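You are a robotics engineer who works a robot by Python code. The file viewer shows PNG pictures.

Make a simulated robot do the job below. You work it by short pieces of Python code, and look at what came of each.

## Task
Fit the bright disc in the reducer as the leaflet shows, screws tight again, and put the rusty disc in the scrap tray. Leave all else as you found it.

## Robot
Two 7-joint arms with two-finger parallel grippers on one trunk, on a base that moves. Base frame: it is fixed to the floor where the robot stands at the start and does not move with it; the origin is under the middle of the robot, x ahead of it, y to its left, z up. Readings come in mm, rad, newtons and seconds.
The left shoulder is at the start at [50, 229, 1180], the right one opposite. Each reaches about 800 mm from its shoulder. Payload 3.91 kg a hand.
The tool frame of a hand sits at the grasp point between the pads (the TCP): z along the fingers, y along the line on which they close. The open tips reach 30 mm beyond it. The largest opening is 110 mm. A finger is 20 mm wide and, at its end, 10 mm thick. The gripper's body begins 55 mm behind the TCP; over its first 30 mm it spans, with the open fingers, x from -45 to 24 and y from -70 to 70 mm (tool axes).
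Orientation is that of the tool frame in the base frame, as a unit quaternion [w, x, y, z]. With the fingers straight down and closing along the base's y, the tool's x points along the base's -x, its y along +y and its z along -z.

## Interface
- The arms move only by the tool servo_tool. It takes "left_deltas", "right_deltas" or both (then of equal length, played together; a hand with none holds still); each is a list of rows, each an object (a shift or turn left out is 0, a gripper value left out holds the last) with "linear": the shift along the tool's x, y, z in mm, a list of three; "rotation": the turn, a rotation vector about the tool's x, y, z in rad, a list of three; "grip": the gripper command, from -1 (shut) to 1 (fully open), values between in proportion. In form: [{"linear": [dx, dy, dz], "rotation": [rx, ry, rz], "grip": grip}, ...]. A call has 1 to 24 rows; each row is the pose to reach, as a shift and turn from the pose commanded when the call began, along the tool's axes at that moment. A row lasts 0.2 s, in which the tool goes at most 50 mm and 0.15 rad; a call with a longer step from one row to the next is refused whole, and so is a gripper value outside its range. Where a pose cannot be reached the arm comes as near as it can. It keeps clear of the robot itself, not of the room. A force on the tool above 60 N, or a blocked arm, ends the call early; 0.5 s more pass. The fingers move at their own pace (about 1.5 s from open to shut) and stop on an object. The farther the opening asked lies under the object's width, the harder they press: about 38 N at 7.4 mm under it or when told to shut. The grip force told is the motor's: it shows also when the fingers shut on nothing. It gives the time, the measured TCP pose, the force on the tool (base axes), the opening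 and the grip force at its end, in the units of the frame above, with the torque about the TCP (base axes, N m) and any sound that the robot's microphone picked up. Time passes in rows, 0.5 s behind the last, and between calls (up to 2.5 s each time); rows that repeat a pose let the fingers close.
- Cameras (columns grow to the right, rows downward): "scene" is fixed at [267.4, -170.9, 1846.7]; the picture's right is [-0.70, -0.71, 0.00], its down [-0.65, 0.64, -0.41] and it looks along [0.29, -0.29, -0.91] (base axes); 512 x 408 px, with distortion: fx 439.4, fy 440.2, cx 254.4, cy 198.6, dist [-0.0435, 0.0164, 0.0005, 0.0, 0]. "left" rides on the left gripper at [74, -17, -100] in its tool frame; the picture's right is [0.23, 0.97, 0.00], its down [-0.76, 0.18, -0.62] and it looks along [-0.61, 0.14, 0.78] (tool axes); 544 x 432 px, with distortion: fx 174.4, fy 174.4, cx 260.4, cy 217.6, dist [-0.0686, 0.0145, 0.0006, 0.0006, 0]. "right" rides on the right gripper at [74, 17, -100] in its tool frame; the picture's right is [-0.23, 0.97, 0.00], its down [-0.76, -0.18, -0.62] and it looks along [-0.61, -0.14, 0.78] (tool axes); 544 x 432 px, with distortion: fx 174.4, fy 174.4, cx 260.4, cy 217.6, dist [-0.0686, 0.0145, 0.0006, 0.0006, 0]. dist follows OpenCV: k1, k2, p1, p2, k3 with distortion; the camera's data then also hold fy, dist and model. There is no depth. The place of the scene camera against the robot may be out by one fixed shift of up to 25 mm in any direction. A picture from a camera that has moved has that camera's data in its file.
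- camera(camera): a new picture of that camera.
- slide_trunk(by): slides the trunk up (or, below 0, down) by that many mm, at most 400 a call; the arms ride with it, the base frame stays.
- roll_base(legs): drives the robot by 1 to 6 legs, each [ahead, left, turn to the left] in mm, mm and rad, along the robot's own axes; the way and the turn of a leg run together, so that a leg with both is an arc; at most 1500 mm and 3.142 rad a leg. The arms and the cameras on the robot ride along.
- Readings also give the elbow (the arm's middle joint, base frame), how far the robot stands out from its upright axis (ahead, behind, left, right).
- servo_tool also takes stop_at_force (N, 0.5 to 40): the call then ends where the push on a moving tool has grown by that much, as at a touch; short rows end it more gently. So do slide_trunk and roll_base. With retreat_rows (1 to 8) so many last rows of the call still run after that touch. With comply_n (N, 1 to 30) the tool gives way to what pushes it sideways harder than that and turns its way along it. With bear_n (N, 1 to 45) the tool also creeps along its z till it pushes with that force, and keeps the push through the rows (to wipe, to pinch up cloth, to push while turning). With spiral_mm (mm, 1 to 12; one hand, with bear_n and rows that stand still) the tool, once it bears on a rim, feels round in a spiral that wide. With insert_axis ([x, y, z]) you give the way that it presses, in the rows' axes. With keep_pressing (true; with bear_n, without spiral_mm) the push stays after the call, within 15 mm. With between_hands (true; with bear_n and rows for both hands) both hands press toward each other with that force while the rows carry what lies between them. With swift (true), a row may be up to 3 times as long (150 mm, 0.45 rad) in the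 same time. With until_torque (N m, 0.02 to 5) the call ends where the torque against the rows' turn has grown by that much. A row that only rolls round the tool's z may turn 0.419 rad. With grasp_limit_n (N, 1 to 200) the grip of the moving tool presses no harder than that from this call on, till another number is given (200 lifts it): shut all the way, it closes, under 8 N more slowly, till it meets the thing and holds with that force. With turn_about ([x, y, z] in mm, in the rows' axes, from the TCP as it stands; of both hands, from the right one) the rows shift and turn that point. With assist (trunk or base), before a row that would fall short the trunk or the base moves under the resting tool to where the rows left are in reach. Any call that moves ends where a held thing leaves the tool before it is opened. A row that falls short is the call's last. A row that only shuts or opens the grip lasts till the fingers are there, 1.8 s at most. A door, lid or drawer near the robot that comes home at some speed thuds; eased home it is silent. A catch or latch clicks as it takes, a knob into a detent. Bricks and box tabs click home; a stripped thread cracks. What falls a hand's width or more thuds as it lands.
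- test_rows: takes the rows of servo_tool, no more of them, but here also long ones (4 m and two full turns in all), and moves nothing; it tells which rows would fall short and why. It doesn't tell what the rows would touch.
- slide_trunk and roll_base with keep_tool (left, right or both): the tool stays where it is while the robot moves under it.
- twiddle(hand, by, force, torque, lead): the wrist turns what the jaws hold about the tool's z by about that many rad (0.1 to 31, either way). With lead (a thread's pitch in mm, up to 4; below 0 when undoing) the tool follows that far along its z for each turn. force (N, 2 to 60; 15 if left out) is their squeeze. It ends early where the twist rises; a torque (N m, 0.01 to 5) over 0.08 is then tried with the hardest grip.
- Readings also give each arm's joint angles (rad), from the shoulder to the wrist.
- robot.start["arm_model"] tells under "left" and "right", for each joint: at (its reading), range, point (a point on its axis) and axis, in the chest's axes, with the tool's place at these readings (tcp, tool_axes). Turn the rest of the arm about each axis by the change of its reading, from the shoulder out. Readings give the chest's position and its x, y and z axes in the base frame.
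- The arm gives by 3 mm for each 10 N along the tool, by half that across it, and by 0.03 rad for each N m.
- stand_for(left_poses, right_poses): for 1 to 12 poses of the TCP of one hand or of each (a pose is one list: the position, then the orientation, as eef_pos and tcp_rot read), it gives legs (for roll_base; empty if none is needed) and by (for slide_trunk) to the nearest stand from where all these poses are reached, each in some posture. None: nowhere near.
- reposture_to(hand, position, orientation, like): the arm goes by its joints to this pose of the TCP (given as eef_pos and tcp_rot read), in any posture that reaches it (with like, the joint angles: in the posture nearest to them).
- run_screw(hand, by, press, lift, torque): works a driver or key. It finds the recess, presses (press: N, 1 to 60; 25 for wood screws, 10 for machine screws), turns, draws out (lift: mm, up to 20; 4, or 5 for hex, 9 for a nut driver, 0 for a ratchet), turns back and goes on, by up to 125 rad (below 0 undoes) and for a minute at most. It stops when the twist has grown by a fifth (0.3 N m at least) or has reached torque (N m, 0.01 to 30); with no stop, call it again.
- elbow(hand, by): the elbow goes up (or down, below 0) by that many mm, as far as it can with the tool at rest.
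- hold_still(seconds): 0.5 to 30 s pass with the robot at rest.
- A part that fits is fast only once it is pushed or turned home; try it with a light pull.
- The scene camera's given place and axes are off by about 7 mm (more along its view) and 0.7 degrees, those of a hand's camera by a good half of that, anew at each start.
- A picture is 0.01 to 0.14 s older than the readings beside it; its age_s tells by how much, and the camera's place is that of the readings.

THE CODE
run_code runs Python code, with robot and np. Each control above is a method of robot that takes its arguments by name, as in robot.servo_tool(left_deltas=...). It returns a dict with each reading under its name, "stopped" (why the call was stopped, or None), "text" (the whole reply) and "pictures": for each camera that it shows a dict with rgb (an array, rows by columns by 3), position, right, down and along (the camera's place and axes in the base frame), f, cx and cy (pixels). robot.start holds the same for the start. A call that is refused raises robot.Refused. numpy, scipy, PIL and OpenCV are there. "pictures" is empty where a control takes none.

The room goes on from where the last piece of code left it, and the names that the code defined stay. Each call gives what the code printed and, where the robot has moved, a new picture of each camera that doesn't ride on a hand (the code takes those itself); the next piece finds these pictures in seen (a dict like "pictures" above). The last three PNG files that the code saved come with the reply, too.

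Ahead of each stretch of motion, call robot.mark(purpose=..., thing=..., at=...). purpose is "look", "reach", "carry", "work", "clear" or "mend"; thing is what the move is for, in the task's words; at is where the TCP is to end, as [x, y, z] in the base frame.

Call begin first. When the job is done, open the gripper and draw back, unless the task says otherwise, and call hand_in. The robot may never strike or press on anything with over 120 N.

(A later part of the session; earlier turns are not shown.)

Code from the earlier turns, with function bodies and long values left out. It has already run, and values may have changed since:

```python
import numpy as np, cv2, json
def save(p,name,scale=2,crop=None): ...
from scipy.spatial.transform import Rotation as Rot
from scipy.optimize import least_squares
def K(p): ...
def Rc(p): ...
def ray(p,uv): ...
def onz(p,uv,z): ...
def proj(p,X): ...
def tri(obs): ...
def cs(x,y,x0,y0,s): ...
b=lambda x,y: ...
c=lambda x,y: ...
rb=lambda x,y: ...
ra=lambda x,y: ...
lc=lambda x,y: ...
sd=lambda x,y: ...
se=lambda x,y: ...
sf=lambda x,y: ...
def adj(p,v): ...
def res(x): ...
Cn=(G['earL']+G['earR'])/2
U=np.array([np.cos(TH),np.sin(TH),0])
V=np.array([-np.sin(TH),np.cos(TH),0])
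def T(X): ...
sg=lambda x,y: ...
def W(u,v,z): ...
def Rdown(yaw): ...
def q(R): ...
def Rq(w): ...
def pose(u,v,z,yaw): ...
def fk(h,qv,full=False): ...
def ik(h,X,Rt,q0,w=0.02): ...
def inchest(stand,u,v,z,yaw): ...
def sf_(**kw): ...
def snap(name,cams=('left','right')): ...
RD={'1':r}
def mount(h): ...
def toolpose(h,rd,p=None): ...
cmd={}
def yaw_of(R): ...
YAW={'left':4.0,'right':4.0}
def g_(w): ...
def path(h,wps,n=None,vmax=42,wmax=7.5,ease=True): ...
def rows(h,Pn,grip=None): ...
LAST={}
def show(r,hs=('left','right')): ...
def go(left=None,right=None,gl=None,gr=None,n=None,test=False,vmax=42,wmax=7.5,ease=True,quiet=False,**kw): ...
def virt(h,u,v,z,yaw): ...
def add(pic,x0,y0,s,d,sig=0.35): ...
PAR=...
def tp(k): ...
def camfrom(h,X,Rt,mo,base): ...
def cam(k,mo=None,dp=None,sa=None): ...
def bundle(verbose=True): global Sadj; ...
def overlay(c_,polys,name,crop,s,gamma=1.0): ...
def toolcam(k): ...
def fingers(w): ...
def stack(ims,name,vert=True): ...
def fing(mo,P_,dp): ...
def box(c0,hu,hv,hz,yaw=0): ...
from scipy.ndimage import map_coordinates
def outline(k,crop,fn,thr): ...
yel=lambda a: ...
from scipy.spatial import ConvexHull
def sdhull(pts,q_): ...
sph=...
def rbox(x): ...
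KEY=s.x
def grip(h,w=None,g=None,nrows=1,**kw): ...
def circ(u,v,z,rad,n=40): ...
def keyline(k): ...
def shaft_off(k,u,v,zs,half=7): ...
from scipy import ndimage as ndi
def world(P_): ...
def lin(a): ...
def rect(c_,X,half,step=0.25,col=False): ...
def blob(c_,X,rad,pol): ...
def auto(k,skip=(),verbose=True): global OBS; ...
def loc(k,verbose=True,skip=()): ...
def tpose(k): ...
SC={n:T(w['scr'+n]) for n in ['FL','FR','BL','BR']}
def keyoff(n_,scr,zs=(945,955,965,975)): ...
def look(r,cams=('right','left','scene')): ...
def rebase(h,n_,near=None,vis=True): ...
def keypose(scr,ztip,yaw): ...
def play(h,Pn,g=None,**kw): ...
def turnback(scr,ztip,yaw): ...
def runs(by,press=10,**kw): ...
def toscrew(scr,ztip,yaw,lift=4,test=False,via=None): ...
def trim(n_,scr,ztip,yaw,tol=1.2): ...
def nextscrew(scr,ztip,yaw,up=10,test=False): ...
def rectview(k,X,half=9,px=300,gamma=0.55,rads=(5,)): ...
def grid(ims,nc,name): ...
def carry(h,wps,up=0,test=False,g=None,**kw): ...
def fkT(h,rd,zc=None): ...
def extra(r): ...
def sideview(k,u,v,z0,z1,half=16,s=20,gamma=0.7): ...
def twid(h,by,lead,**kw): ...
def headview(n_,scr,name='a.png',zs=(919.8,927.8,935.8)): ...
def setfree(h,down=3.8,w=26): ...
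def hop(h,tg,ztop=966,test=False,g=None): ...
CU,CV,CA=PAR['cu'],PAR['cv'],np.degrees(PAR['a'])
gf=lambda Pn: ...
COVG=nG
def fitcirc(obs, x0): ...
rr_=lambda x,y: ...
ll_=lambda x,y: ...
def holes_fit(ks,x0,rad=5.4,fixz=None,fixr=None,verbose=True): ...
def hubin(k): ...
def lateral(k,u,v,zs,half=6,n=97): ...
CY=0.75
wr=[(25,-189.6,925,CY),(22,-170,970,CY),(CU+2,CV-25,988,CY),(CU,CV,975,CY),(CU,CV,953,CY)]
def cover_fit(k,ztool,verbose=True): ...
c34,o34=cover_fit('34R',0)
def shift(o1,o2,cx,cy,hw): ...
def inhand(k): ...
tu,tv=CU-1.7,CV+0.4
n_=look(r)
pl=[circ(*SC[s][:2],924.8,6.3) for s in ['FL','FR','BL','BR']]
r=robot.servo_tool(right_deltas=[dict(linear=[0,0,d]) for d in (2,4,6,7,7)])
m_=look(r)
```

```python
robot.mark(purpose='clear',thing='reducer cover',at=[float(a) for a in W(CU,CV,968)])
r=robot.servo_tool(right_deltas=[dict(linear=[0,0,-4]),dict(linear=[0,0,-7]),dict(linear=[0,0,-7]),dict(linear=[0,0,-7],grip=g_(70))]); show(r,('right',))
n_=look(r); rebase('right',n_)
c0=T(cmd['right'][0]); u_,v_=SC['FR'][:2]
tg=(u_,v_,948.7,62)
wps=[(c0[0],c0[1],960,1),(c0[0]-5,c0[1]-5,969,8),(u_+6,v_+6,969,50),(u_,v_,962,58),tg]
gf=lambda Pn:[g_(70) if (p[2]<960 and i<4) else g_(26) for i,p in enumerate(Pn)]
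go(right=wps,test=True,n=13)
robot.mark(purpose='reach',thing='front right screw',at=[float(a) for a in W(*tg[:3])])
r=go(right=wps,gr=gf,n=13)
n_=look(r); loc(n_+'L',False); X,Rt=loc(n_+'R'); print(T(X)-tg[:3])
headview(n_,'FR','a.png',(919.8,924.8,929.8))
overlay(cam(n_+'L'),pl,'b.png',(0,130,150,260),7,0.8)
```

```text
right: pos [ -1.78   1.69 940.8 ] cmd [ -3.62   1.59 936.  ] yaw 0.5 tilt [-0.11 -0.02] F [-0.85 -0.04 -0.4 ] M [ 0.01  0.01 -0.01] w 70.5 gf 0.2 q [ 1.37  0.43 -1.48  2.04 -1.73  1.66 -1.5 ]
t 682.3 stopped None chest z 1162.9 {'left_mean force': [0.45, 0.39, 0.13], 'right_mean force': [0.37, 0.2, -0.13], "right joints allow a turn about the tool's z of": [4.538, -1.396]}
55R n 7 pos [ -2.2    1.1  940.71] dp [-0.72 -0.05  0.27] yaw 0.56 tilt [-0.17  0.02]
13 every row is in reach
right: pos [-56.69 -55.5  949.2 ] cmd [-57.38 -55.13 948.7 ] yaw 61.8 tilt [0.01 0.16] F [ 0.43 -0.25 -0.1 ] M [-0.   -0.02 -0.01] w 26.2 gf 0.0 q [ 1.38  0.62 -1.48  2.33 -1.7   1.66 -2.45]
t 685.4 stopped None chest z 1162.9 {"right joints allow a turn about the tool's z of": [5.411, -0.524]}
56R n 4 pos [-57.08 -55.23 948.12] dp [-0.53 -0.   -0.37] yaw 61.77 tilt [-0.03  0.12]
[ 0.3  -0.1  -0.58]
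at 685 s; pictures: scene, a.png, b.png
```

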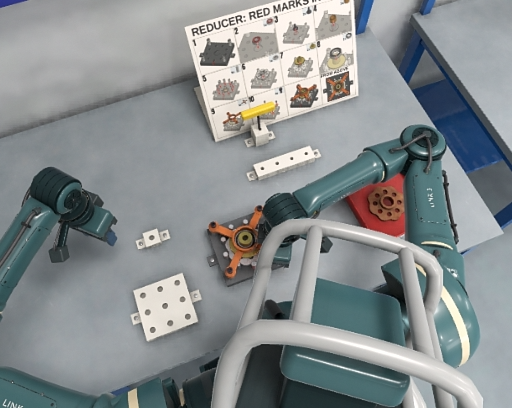

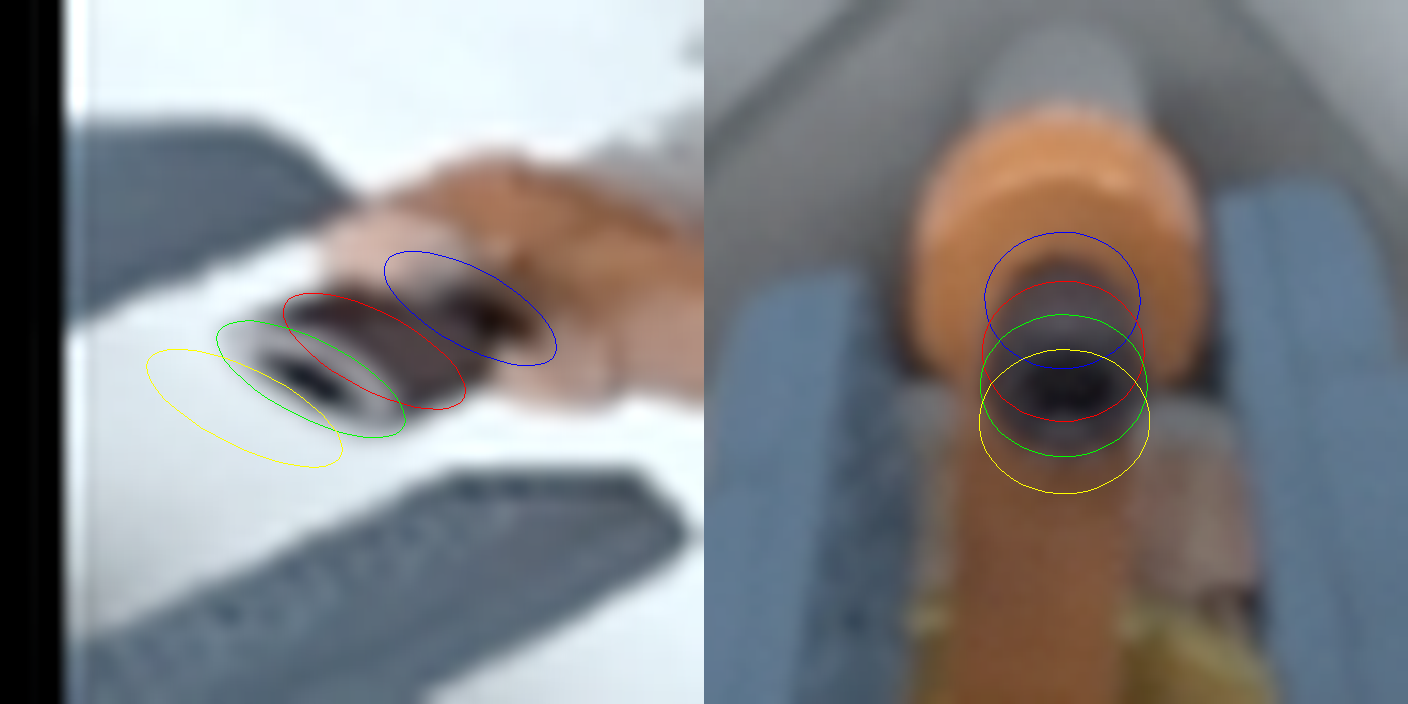

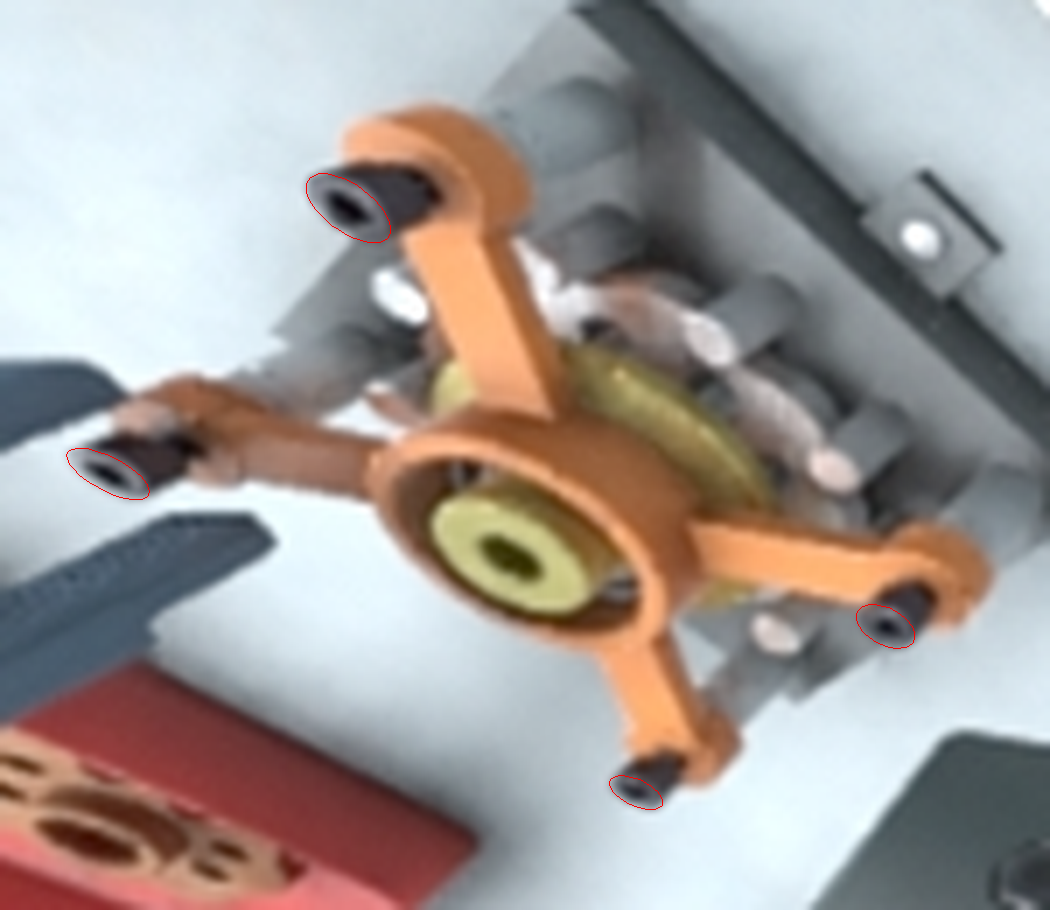

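```python
robot.mark(purpose='work',thing='front right screw: run in',at=[float(a) for a in W(*SC['FR'][:2],943.5)])
n_=twid('right',31,1.25); headview(n_,'FR','a.png',(919.8,924.8,929.8))
```

```text
['left_mean force: [0.11, 0.07, -0.01]', 'right_mean force: [0.12, -0.18, -0.16]', 'fingers rolled: 23.911', 'strokes: 8']
right: pos [-57.77 -54.77 943.8 ] cmd [-57.38 -55.13 948.7 ] yaw 131.2 tilt [-0.01  0.47] F [-0.28  0.64 -0.5 ] M [ 0.03  0.01 -0.01] w 21.1 gf 0.1 q [ 0.99  0.55 -1.13  2.34 -1.87  1.97  2.54]
t 751.7 stopped None chest z 1162.9 {'left_mean force': [0.11, 0.07, -0.01], 'right_mean force': [0.12, -0.18, -0.16], 'fingers rolled': 23.911, 'strokes': 8}
wall 73.01858234405518
57R n 5 pos [-56.86 -55.33 943.52] dp [ 0.37 -0.15 -0.42] yaw 131.24 tilt [0.04 0.48]
at 752 s; pictures: scene, a.png
```

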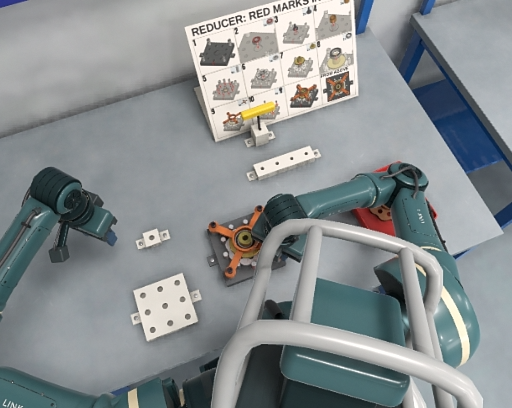

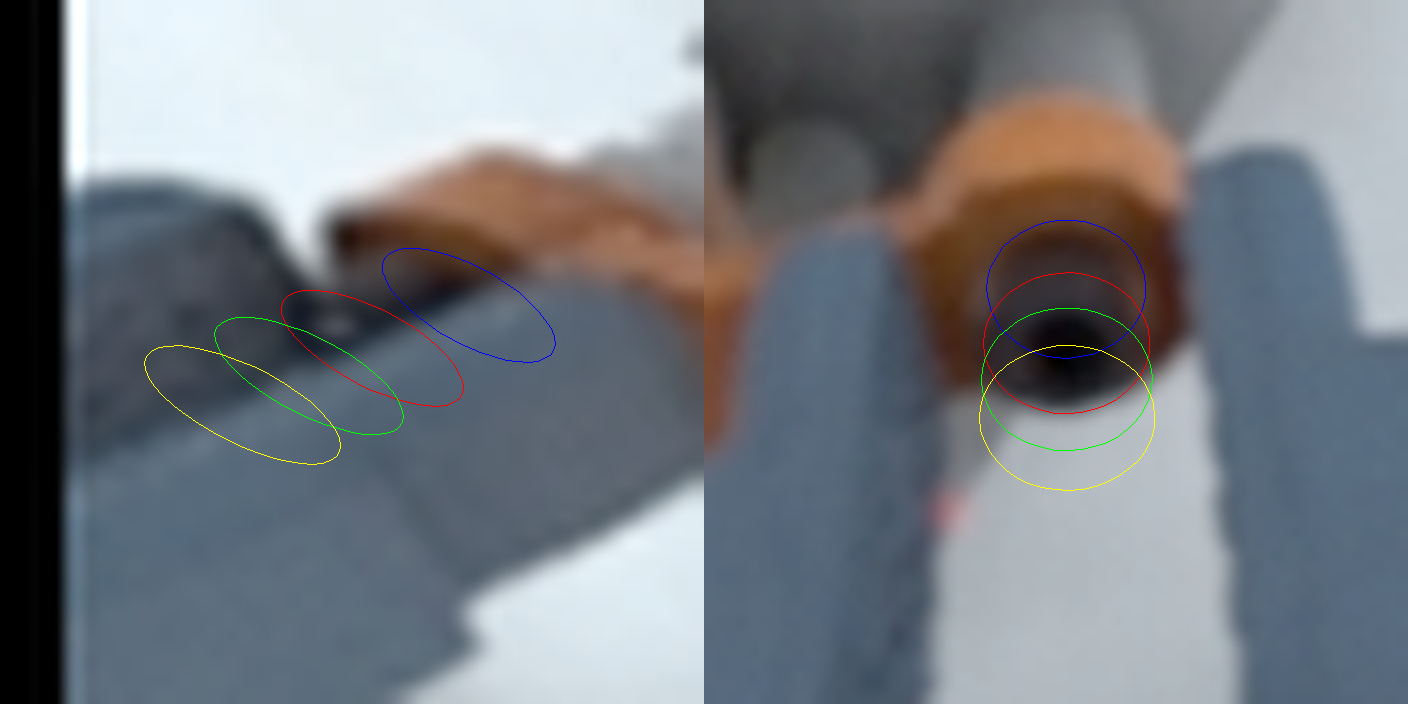

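```python
n_=twid('right',6,1.25); headview(n_,'FR','a.png',(919.8,924.8,929.8)); print(YAW['right'])
```

```text
['left_mean force: [-0.09, 0.04, -0.18]', 'right_mean force: [0.1, -0.02, -0.14]', 'fingers rolled: 4.468', 'strokes: 5']
right: pos [-57.79 -55.98 944.6 ] cmd [-56.86 -55.33 943.52] yaw -137.3 tilt [-0.16  0.03] F [-0.13  0.81  0.1 ] M [-0.   -0.02  0.02] w 21.1 gf 0.1 q [ 1.12  0.58 -1.25  2.33 -1.81  1.87  0.98]
t 789.3 stopped it turns too hard, or the strokes slip, at about 0.23 N m chest z 1162.9 {'left_mean force': [-0.09, 0.04, -0.18], 'right_mean force': [0.1, -0.02, -0.14], 'fingers rolled': 4.468, 'strokes': 5}
wall 41.71596622467041
58R n 5 pos [-57.49 -55.33 943.41] dp [ 0.43  0.56 -0.46] yaw -137.22 tilt [-0.16  0.06]
-137.21653815583716
at 789 s; pictures: scene, a.png
```

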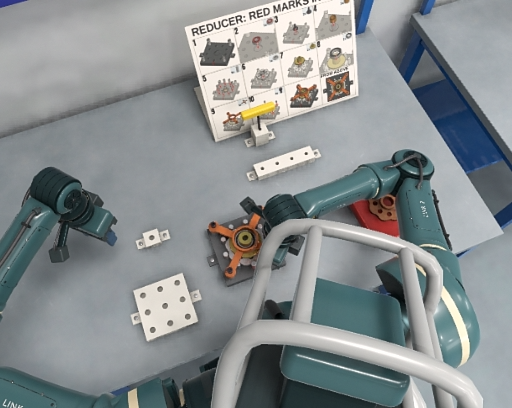

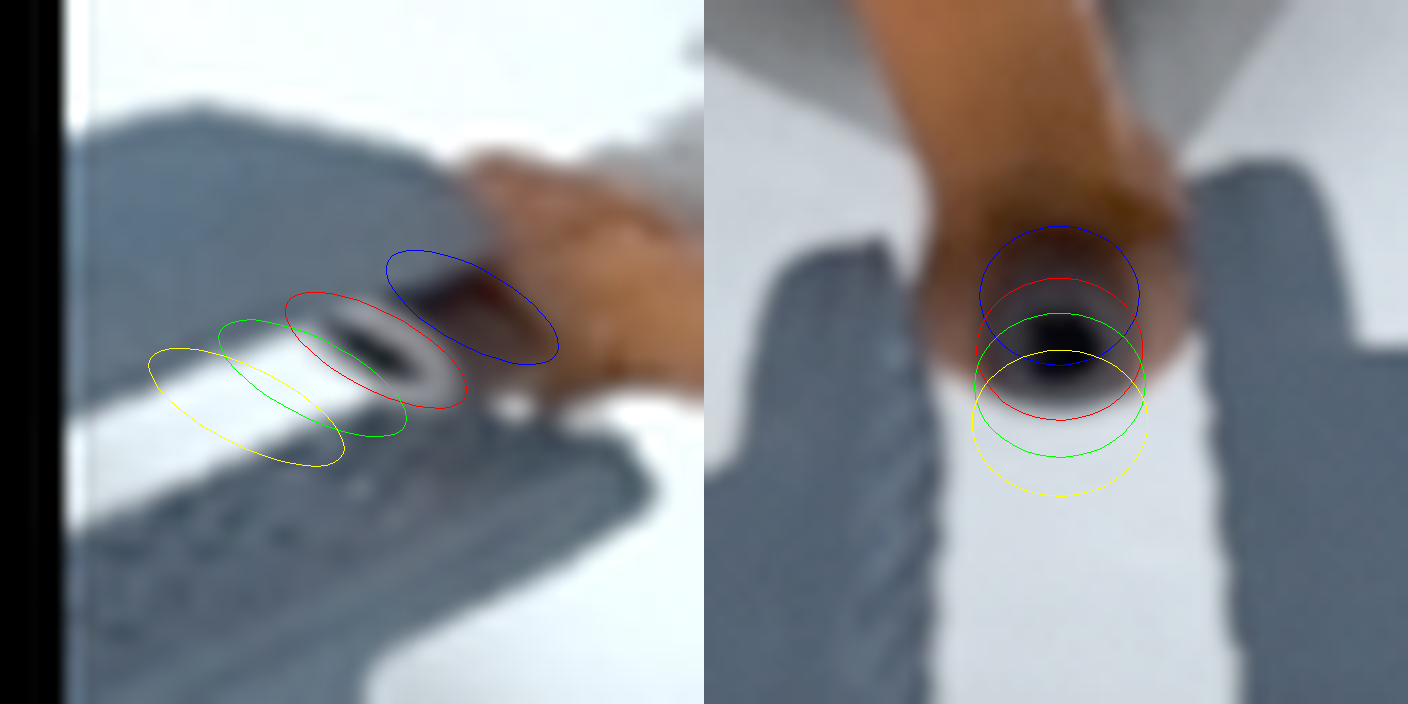

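```python
def runin(scr,name,yaw):
    tg=(SC[scr][0],SC[scr][1],948.9,yaw)
    rr=hop('right',tg,ztop=967,test=True); assert 'every row' in rr['text']
    robot.mark(purpose='reach',thing=name,at=[float(a) for a in W(*tg[:3])])
    r=hop('right',tg,ztop=967,g=g_(26))
    n_=look(r); loc(n_+'L',False); X,Rt=loc(n_+'R'); e=T(X)-np.array(tg[:3]); print('err',e)
    if np.hypot(*e[:2])>1.5 or abs(e[2])>1.0:
        robot.servo_tool(right_deltas=[dict(linear=[float(a) for a in Rt.T@(W(*tg[:3])-X)*0.8])])
    robot.mark(purpose='work',thing=name+': run in',at=[float(a) for a in W(*SC[scr][:2],943.5)])
    n_=twid('right',31,1.25)
    return n_
n_=runin('FL','front left screw',-30); headview(n_,'FL','a.png',(919.8,924.8,929.8))
```

```text
15 every row is in reach
right: pos [-60.24  56.49 950.  ] cmd [-58.24  56.64 948.9 ] yaw -29.8 tilt [0. 0.] F [-0.12 -0.49  0.  ] M [ 0.   -0.01 -0.03] w 25.8 gf 0.0 q [ 1.4   0.22 -1.5   2.06 -1.71  1.67 -0.73]
t 792.7 stopped None chest z 1162.3 {"right joints allow a turn about the tool's z of": [3.665, -2.269]}
59R n 7 pos [-58.83  56.82 949.38] dp [ 0.15 -0.12 -0.13] yaw -29.99 tilt [ 0.07 -0.01]
err [-0.6   0.18  0.48]
['left_mean force: [-0.05, 0.09, -0.08]', 'right_mean force: [0.1, -0.09, 0.01]', 'fingers rolled: 22.166', 'strokes: 8']
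right: pos [-58.64  57.07 945.  ] cmd [-58.24  56.64 948.9 ] yaw 138.6 tilt [-0.06  0.36] F [ 0.5  -0.65 -0.4 ] M [0.01 0.01 0.01] w 21.4 gf 0.1 q [ 1.29  0.21 -1.43  2.06 -1.78  1.76  2.59]
t 857.0 stopped None chest z 1162.3 {'left_mean force': [-0.05, 0.09, -0.08], 'right_mean force': [0.1, -0.09, 0.01], 'fingers rolled': 22.166, 'strokes': 8}
wall 56.46550273895264
60R n 8 pos [-58.07  56.56 943.56] dp [ 0.18 -0.82 -0.77] yaw 138.59 tilt [-0.11  0.39]
at 857 s; pictures: scene, a.png
```

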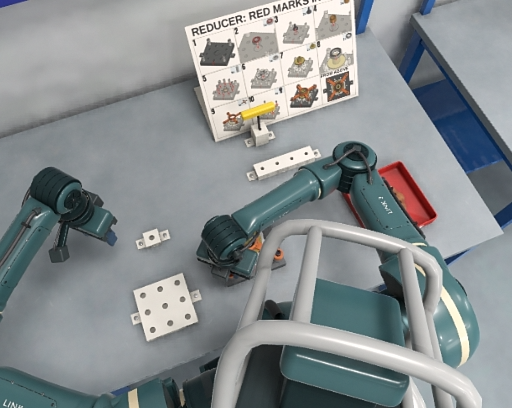

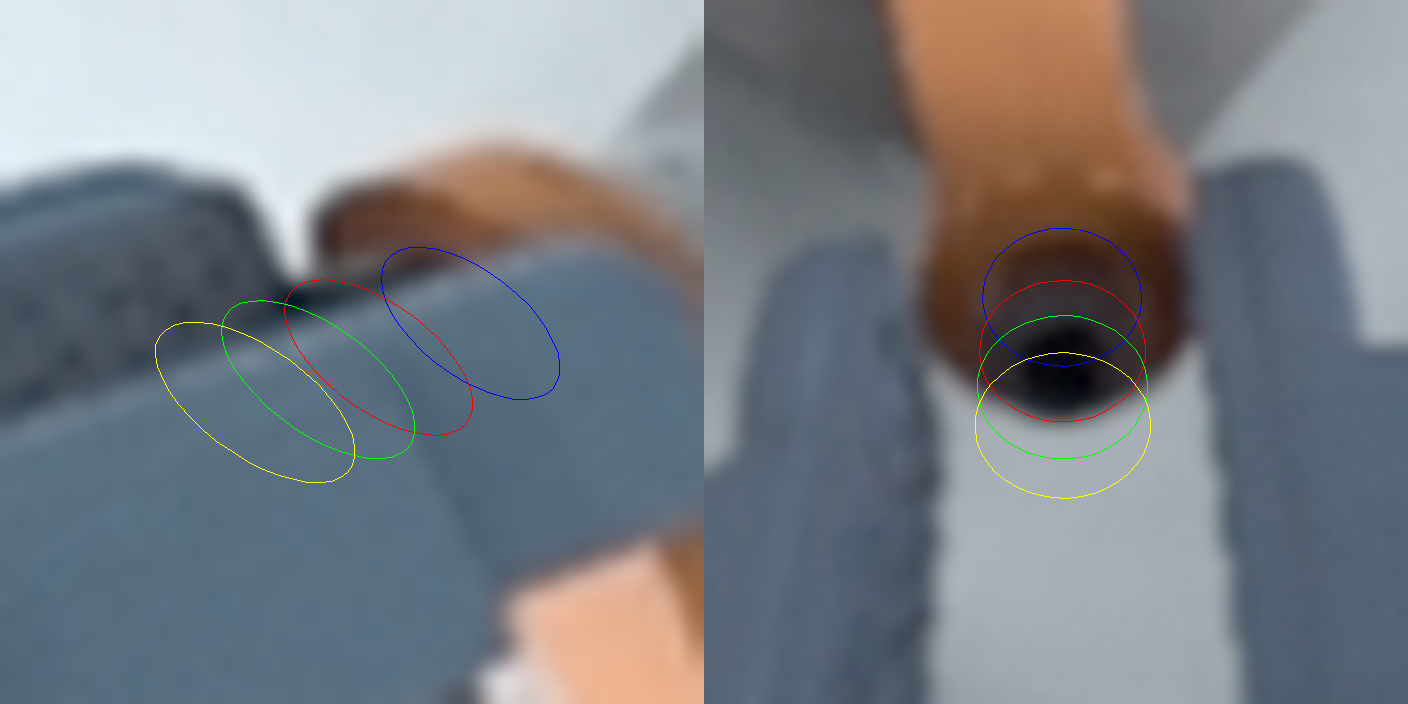

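```python
n_=twid('right',8,1.25,torque=0.08); headview(n_,'FL','a.png',(919.8,924.8,929.8)); print(YAW['right'])
```

```text
['left_mean force: [0.0, -0.24, -0.16]', 'right_mean force: [-0.05, -0.45, 0.07]', 'fingers rolled: 3.211', 'strokes: 4']
right: pos [-58.6   56.98 945.1 ] cmd [-58.07  56.56 943.56] yaw -76.4 tilt [-0.05  0.67] F [ 0.83 -0.4  -0.6 ] M [-0.02  0.    0.  ] w 20.8 gf 0.1 q [ 1.42  0.23 -1.54  2.06 -1.7   1.63  0.08]
t 886.9 stopped the twist at the wrist rose to the torque asked for chest z 1162.3 {'left_mean force': [0.0, -0.24, -0.16], 'right_mean force': [-0.05, -0.45, 0.07], 'fingers rolled': 3.211, 'strokes': 4}
wall 33.3513126373291
61R n 6 pos [-58.46  57.28 944.07] dp [ 0.03  0.3  -0.16] yaw -76.35 tilt [-0.08  0.58]
-76.34659032019067
at 887 s; pictures: scene, a.png
```

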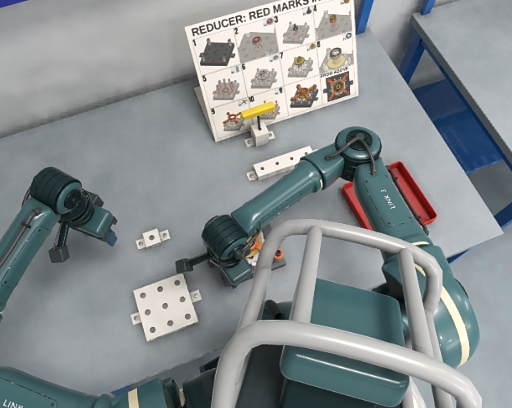

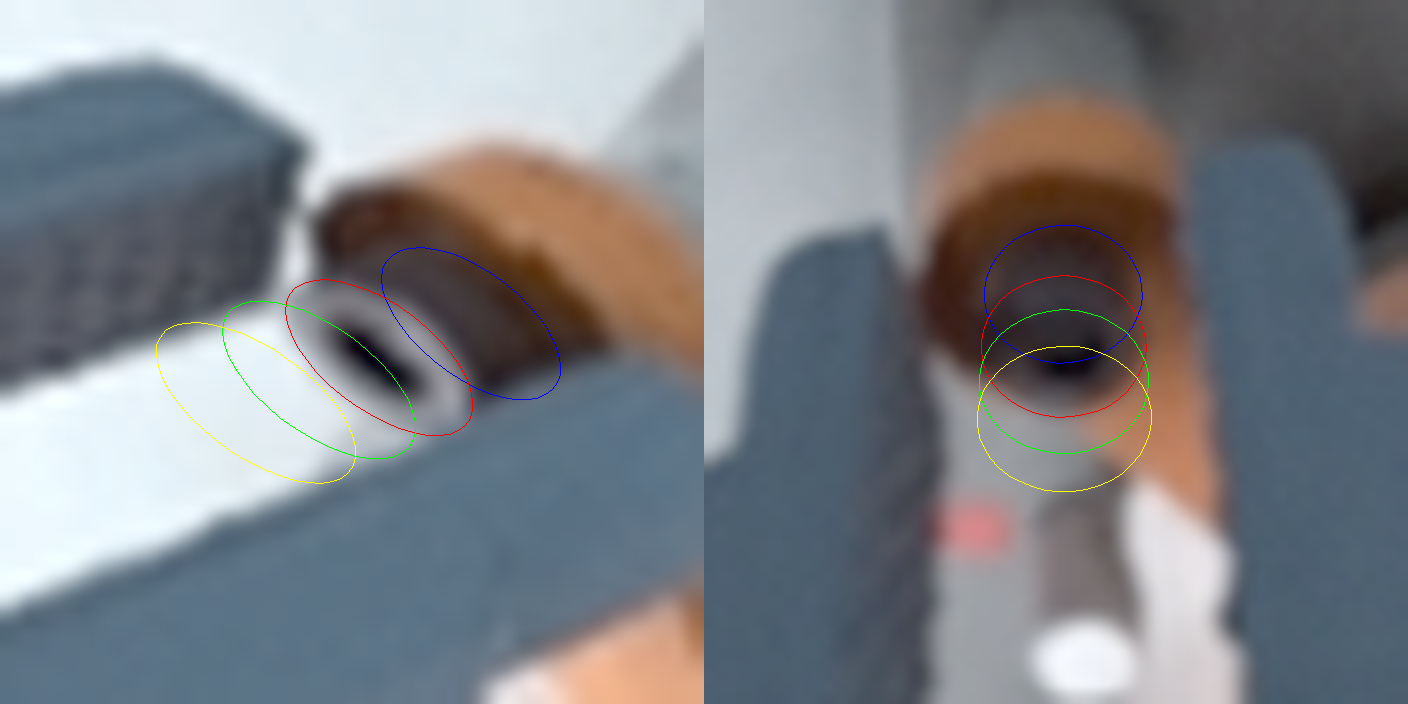

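```python
n_=runin('BL','back left screw',-45); headview(n_,'BL','a.png',(919.8,924.8,929.8))
if LAST['r']['stopped'] is None and T(cmd['right'][0])[2]>942.5:
    n_=twid('right',8,1.25,torque=0.08); headview(n_,'BL','b.png',(919.8,924.8,929.8))
print(YAW['right'])
```

```text
6 every row is in reach
right: pos [ 54.67  56.83 949.  ] cmd [ 53.54  57.5  948.9 ] yaw -44.9 tilt [-0.09  0.13] F [-0.73 -0.32 -0.2 ] M [ 0.02  0.03 -0.03] w 26.1 gf 0.1 q [ 1.46  0.25 -1.52  1.71 -1.67  1.6  -0.84]
t 888.6 stopped None chest z 1162.3 {"right joints allow a turn about the tool's z of": [3.84, -2.094]}
62R n 3 pos [ 53.76  56.65 947.88] dp [-0.78 -0.18 -0.7 ] yaw -44.85 tilt [-0.09  0.09]
err [ 0.22 -0.85 -1.02]
['left_mean force: [0.04, 0.0, 0.01]', 'right_mean force: [0.07, -0.07, -0.18]', 'fingers rolled: 22.34', 'strokes: 8']
right: pos [ 53.26  58.07 944.6 ] cmd [ 53.54  57.5  948.9 ] yaw 113.7 tilt [-0.05  0.51] F [-0.38 -0.38  0.1 ] M [-0.01 -0.03  0.  ] w 21.5 gf 0.1 q [ 1.35  0.24 -1.41  1.71 -1.77  1.69  2.66]
t 954.1 stopped None chest z 1162.3 {'left_mean force': [0.04, 0.0, 0.01], 'right_mean force': [0.07, -0.07, -0.18], 'fingers rolled': 22.34, 'strokes': 8}
wall 60.209352016448975
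63R n 3 pos [ 54.05  57.48 944.24] dp [ 0.27 -1.43 -0.05] yaw 113.75 tilt [-0.04  0.43]
['left_mean force: [0.08, 0.02, -0.17]', 'right_mean force: [-0.09, 0.14, -0.02]', 'fingers rolled: 3.211', 'strokes: 4']
right: pos [ 52.45  57.94 943.9 ] cmd [ 54.05  57.48 944.24] yaw -90.7 tilt [-0.25  0.03] F [ 0.54  0.01 -1.1 ] M [-0.01 -0.    0.  ] w 21.5 gf 0.0 q [ 1.45  0.25 -1.52  1.7  -1.68  1.6  -0.04]
t 983.8 stopped the twist at the wrist rose to the torque asked for chest z 1162.3 {'left_mean force': [0.08, 0.02, -0.17], 'right_mean force': [-0.09, 0.14, -0.02], 'fingers rolled': 3.211, 'strokes': 4}
wall 44.3491108417511
64R n 7 pos [ 54.17  58.35 943.76] dp [ 0.99 -0.38 -0.17] yaw -90.64 tilt [-0.29  0.15]
-90.64198107620099
at 984 s; pictures: scene, a.png, b.png
```

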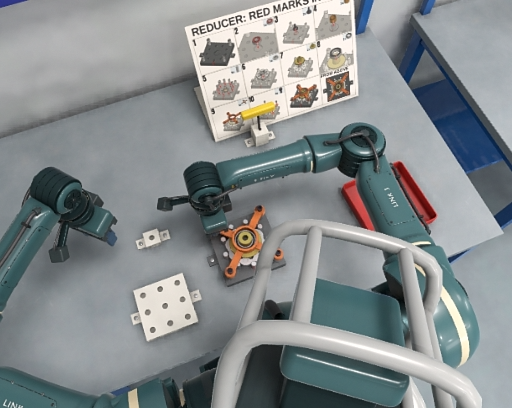

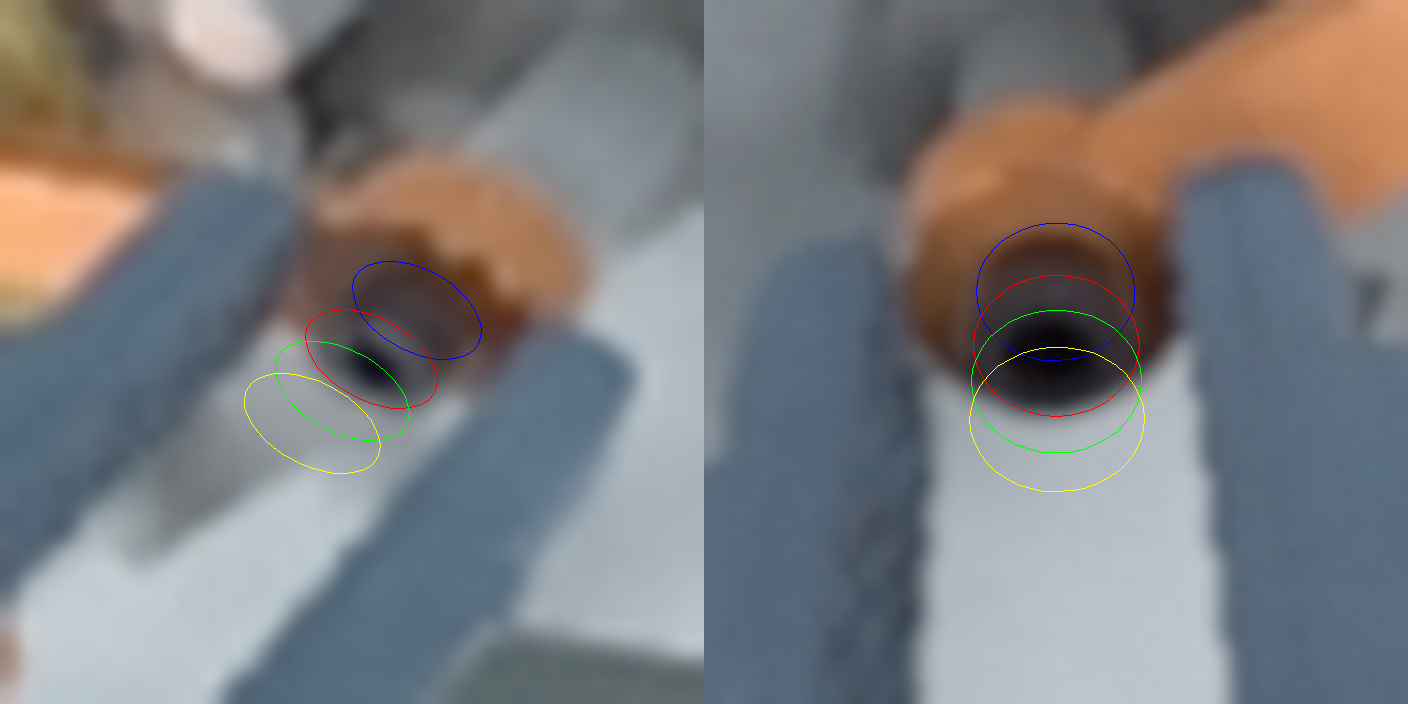

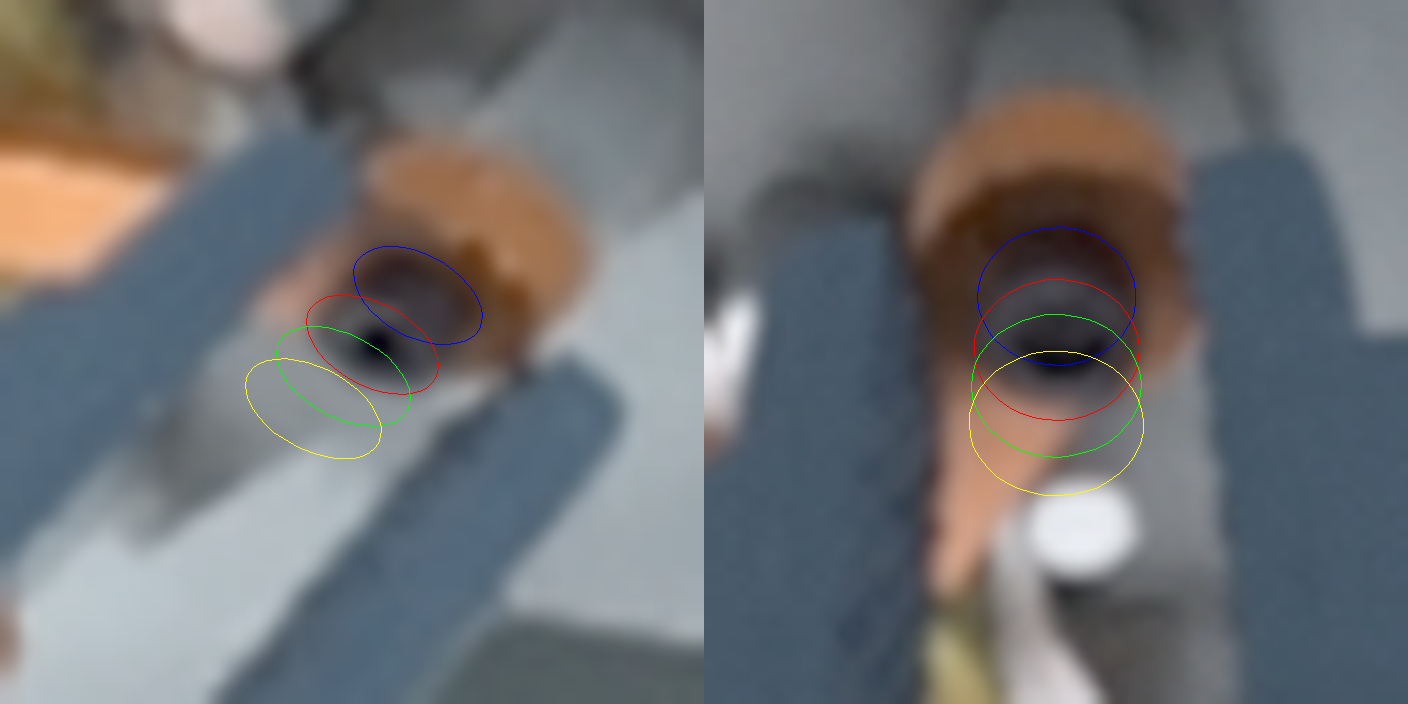

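```python
n_=runin('BR','back right screw',-52); headview(n_,'BR','a.png',(919.8,924.8,929.8))
if LAST['r']['stopped'] is None and T(cmd['right'][0])[2]>942.5:
    n_=twid('right',8,1.25,torque=0.08); headview(n_,'BR','b.png',(919.8,924.8,929.8))
print(YAW['right'])
```

```text
7 every row is in reach
right: pos [ 54.09 -55.21 950.4 ] cmd [ 54.39 -54.27 948.9 ] yaw -52.0 tilt [0.03 0.11] F [-0.67  0.04  0.  ] M [ 0.01 -0.01  0.  ] w 26.4 gf 0.1 q [ 1.45  0.61 -1.51  1.96 -1.66  1.6  -0.82]
t 985.7 stopped None chest z 1162.3 {"right joints allow a turn about the tool's z of": [3.84, -2.094]}
65R n 6 pos [ 53.48 -54.9  949.26] dp [-0.36  0.14 -0.43] yaw -51.98 tilt [-0.04  0.06]
err [-0.91 -0.63  0.36]
['left_mean force: [-0.03, -0.07, 0.24]', 'right_mean force: [0.01, -0.07, -0.04]', 'fingers rolled: 22.34', 'strokes: 8']
right: pos [ 54.67 -54.52 944.  ] cmd [ 54.39 -54.27 948.9 ] yaw 106.3 tilt [0.04 0.36] F [ 0.03 -0.32  0.4 ] M [-0.02 -0.01  0.  ] w 20.2 gf 0.1 q [ 1.13  0.54 -1.14  1.95 -1.87  1.87  2.64]
t 1050.5 stopped None chest z 1161.7 {'left_mean force': [-0.03, -0.07, 0.24], 'right_mean force': [0.01, -0.07, -0.04], 'fingers rolled': 22.34, 'strokes': 8}
wall 61.421701192855835
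66R n 4 pos [ 54.45 -54.59 943.98] dp [-0.38 -0.7  -0.37] yaw 106.12 tilt [0.04 0.38]
['left_mean force: [-0.01, 0.06, -0.06]', 'right_mean force: [0.15, 0.11, 0.26]', 'fingers rolled: 7.994', 'strokes: 7']
right: pos [ 55.11 -53.78 944.2 ] cmd [ 54.45 -54.59 943.98] yaw -127.3 tilt [0.24 0.62] F [ 0.46 -0.56  1.1 ] M [-0.    0.01 -0.01] w 20.8 gf 0.0 q [ 1.24  0.58 -1.28  1.95 -1.78  1.76  0.46]
t 1101.5 stopped None chest z 1161.7 {'left_mean force': [-0.01, 0.06, -0.06], 'right_mean force': [0.15, 0.11, 0.26], 'fingers rolled': 7.994, 'strokes': 7}
wall 40.38287162780762
67R n 8 pos [ 55.49 -53.59 943.99] dp [ 0.71 -0.62 -0.38] yaw -127.37 tilt [0.07 0.68]
-127.37081461283697
at 1102 s; pictures: scene, a.png, b.png
```

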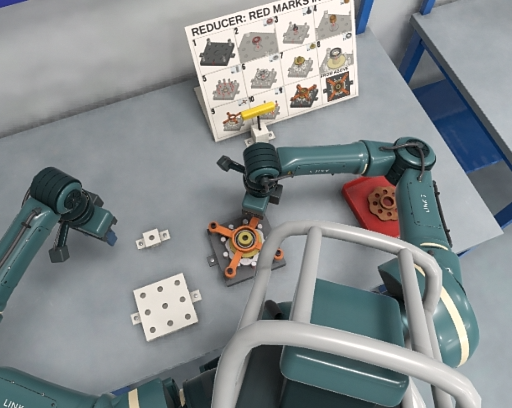

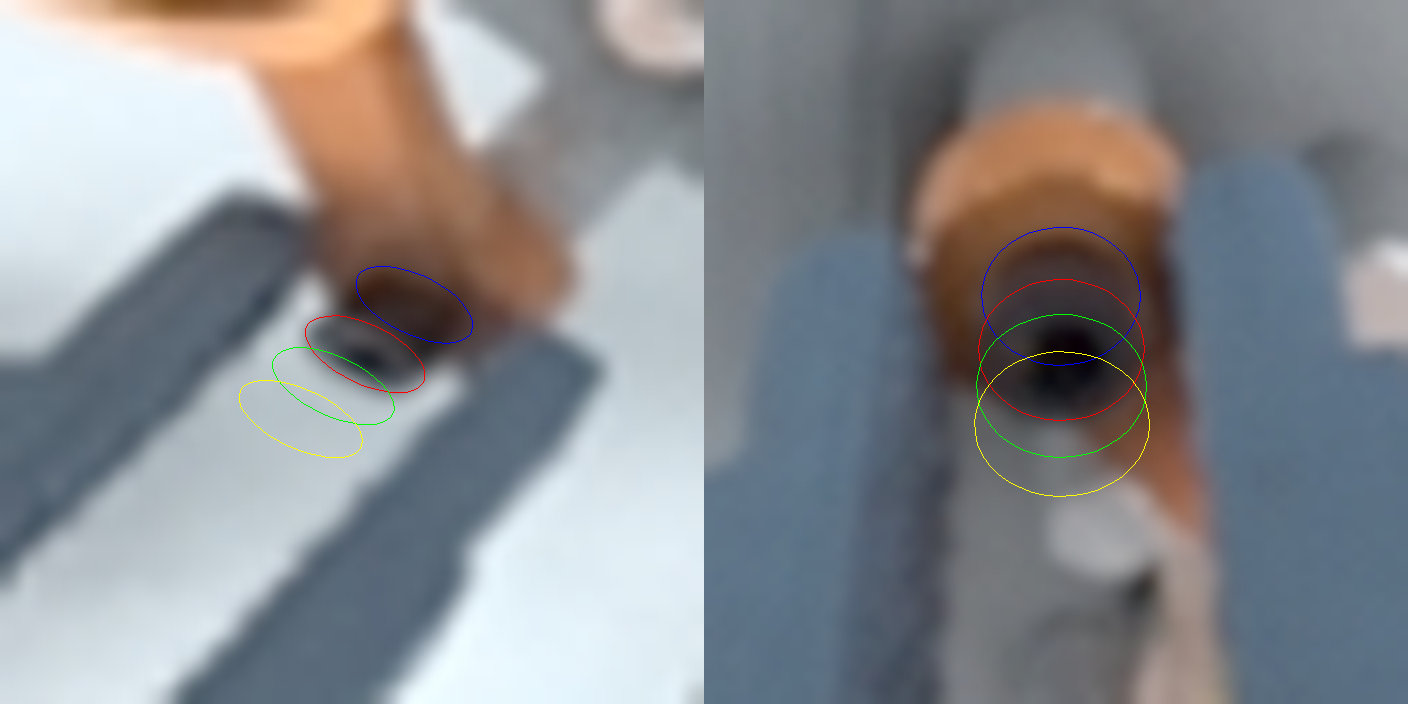

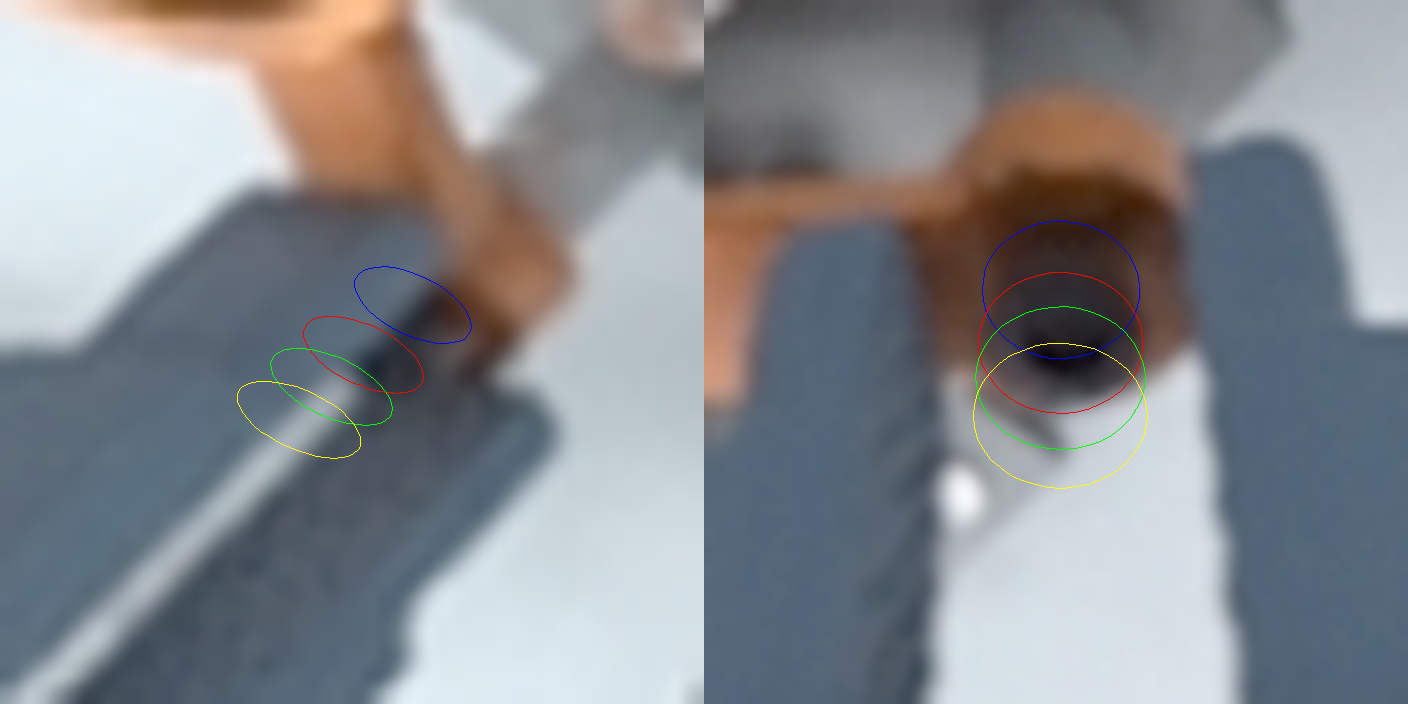

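```python
print(shaft_off(n_+'S',PAR['ku'],PAR['kv'],[905,915,925,935,945],12))
c0=T(cmd['right'][0]); y0=YAW['right']
wps=[(c0[0],c0[1],965,y0),(85,-62,1005,-118),(215,-112,1040,-96),(268.8,-132,1042,-90)]
go(right=wps,test=True)
robot.mark(purpose='reach',thing='hex key',at=[float(a) for a in W(269,-132,985)])
nS=n_
r=go(right=wps,gr=g_(44))
n_=look(r); X,Rt=loc(n_+'R')
oS=outline(nS+'S',(236,96,284,124),yel,85); oR=outline(n_+'R',(235,115,290,220),yel,45)
def rbox2(x):
    u,v,z,yaw,lu,lv=x; hu,hv,hz,rr=KEY[4:8]; cn=np.array([[a*(hu-rr),b*(hv-rr),c_*(hz-rr)] for a in(-1,1) for b in (-1,1) for c_ in (-1,1)])
    p=(Rot.from_rotvec([-lv,lu,0])*Rot.from_euler('z',yaw)).apply((cn[:,None]+rr*sph[None]).reshape(-1,3))+[u,v,z]
    return Cn+p[:,:1]*U+p[:,1:2]*V+p[:,2:]*np.array([0,0,1])
cS,cR=cam(nS+'S'),cam(n_+'R')
s=least_squares(lambda x:np.r_[sdhull(proj(cS,rbox2(x)),oS[::6]),sdhull(proj(cR,rbox2(x)),oR[::10]),(x[2]-978.7)/0.5,(x[4]-(x[0]-269.3)/103)/0.01],[269,-131,978,0,0,0.05],loss='soft_l1',f_scale=0.5,x_scale=[1,1,1,.02,.02,.02])
print(s.x[:3],np.degrees(s.x[3:]),np.sqrt(np.mean(s.fun**2))); KEY2=s.x
H=lambda c_:[np.array([rbox2(KEY2)[i] for i in np.r_[ConvexHull(proj(c_,rbox2(KEY2))).vertices]])]
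stack([overlay(cS,H(cS),None,(235,95,290,155),14),overlay(cR,H(cR),None,(235,110,290,215),8)],'a.png',False)
```

```text
(array([0.37, 0.93]), [(905, np.float64(1.93), np.float64(6.4)), (915, np.float64(2.36), np.float64(5.6)), (925, np.float64(2.79), np.float64(5.6)), (935, np.float64(3.64), np.float64(6.4)), (945, np.float64(4.29), np.float64(6.0))])
9 every row is in reach
right: pos [ 268.88 -131.63 1042.5 ] cmd [ 268.8 -132.  1042. ] yaw -90.0 tilt [-0.28 -0.22] F [ 0.13  0.71 -0.2 ] M [-0.01 -0.    0.04] w 43.7 gf 0.0 q [ 1.62  0.38 -1.4   0.9  -1.66  1.75 -0.97]
t 1103.7 stopped None chest z 1164.1 {"right joints allow a turn about the tool's z of": [4.014, -1.92]}
68R n 6 pos [ 268.49 -132.06 1043.07] dp [-0.1   0.41  0.75] yaw -90.18 tilt [-0.3  -0.26]
[ 269.62 -131.52  978.77] [-0.3  -0.06  2.59] 0.2228237785687085
at 1104 s; pictures: scene, a.png
```

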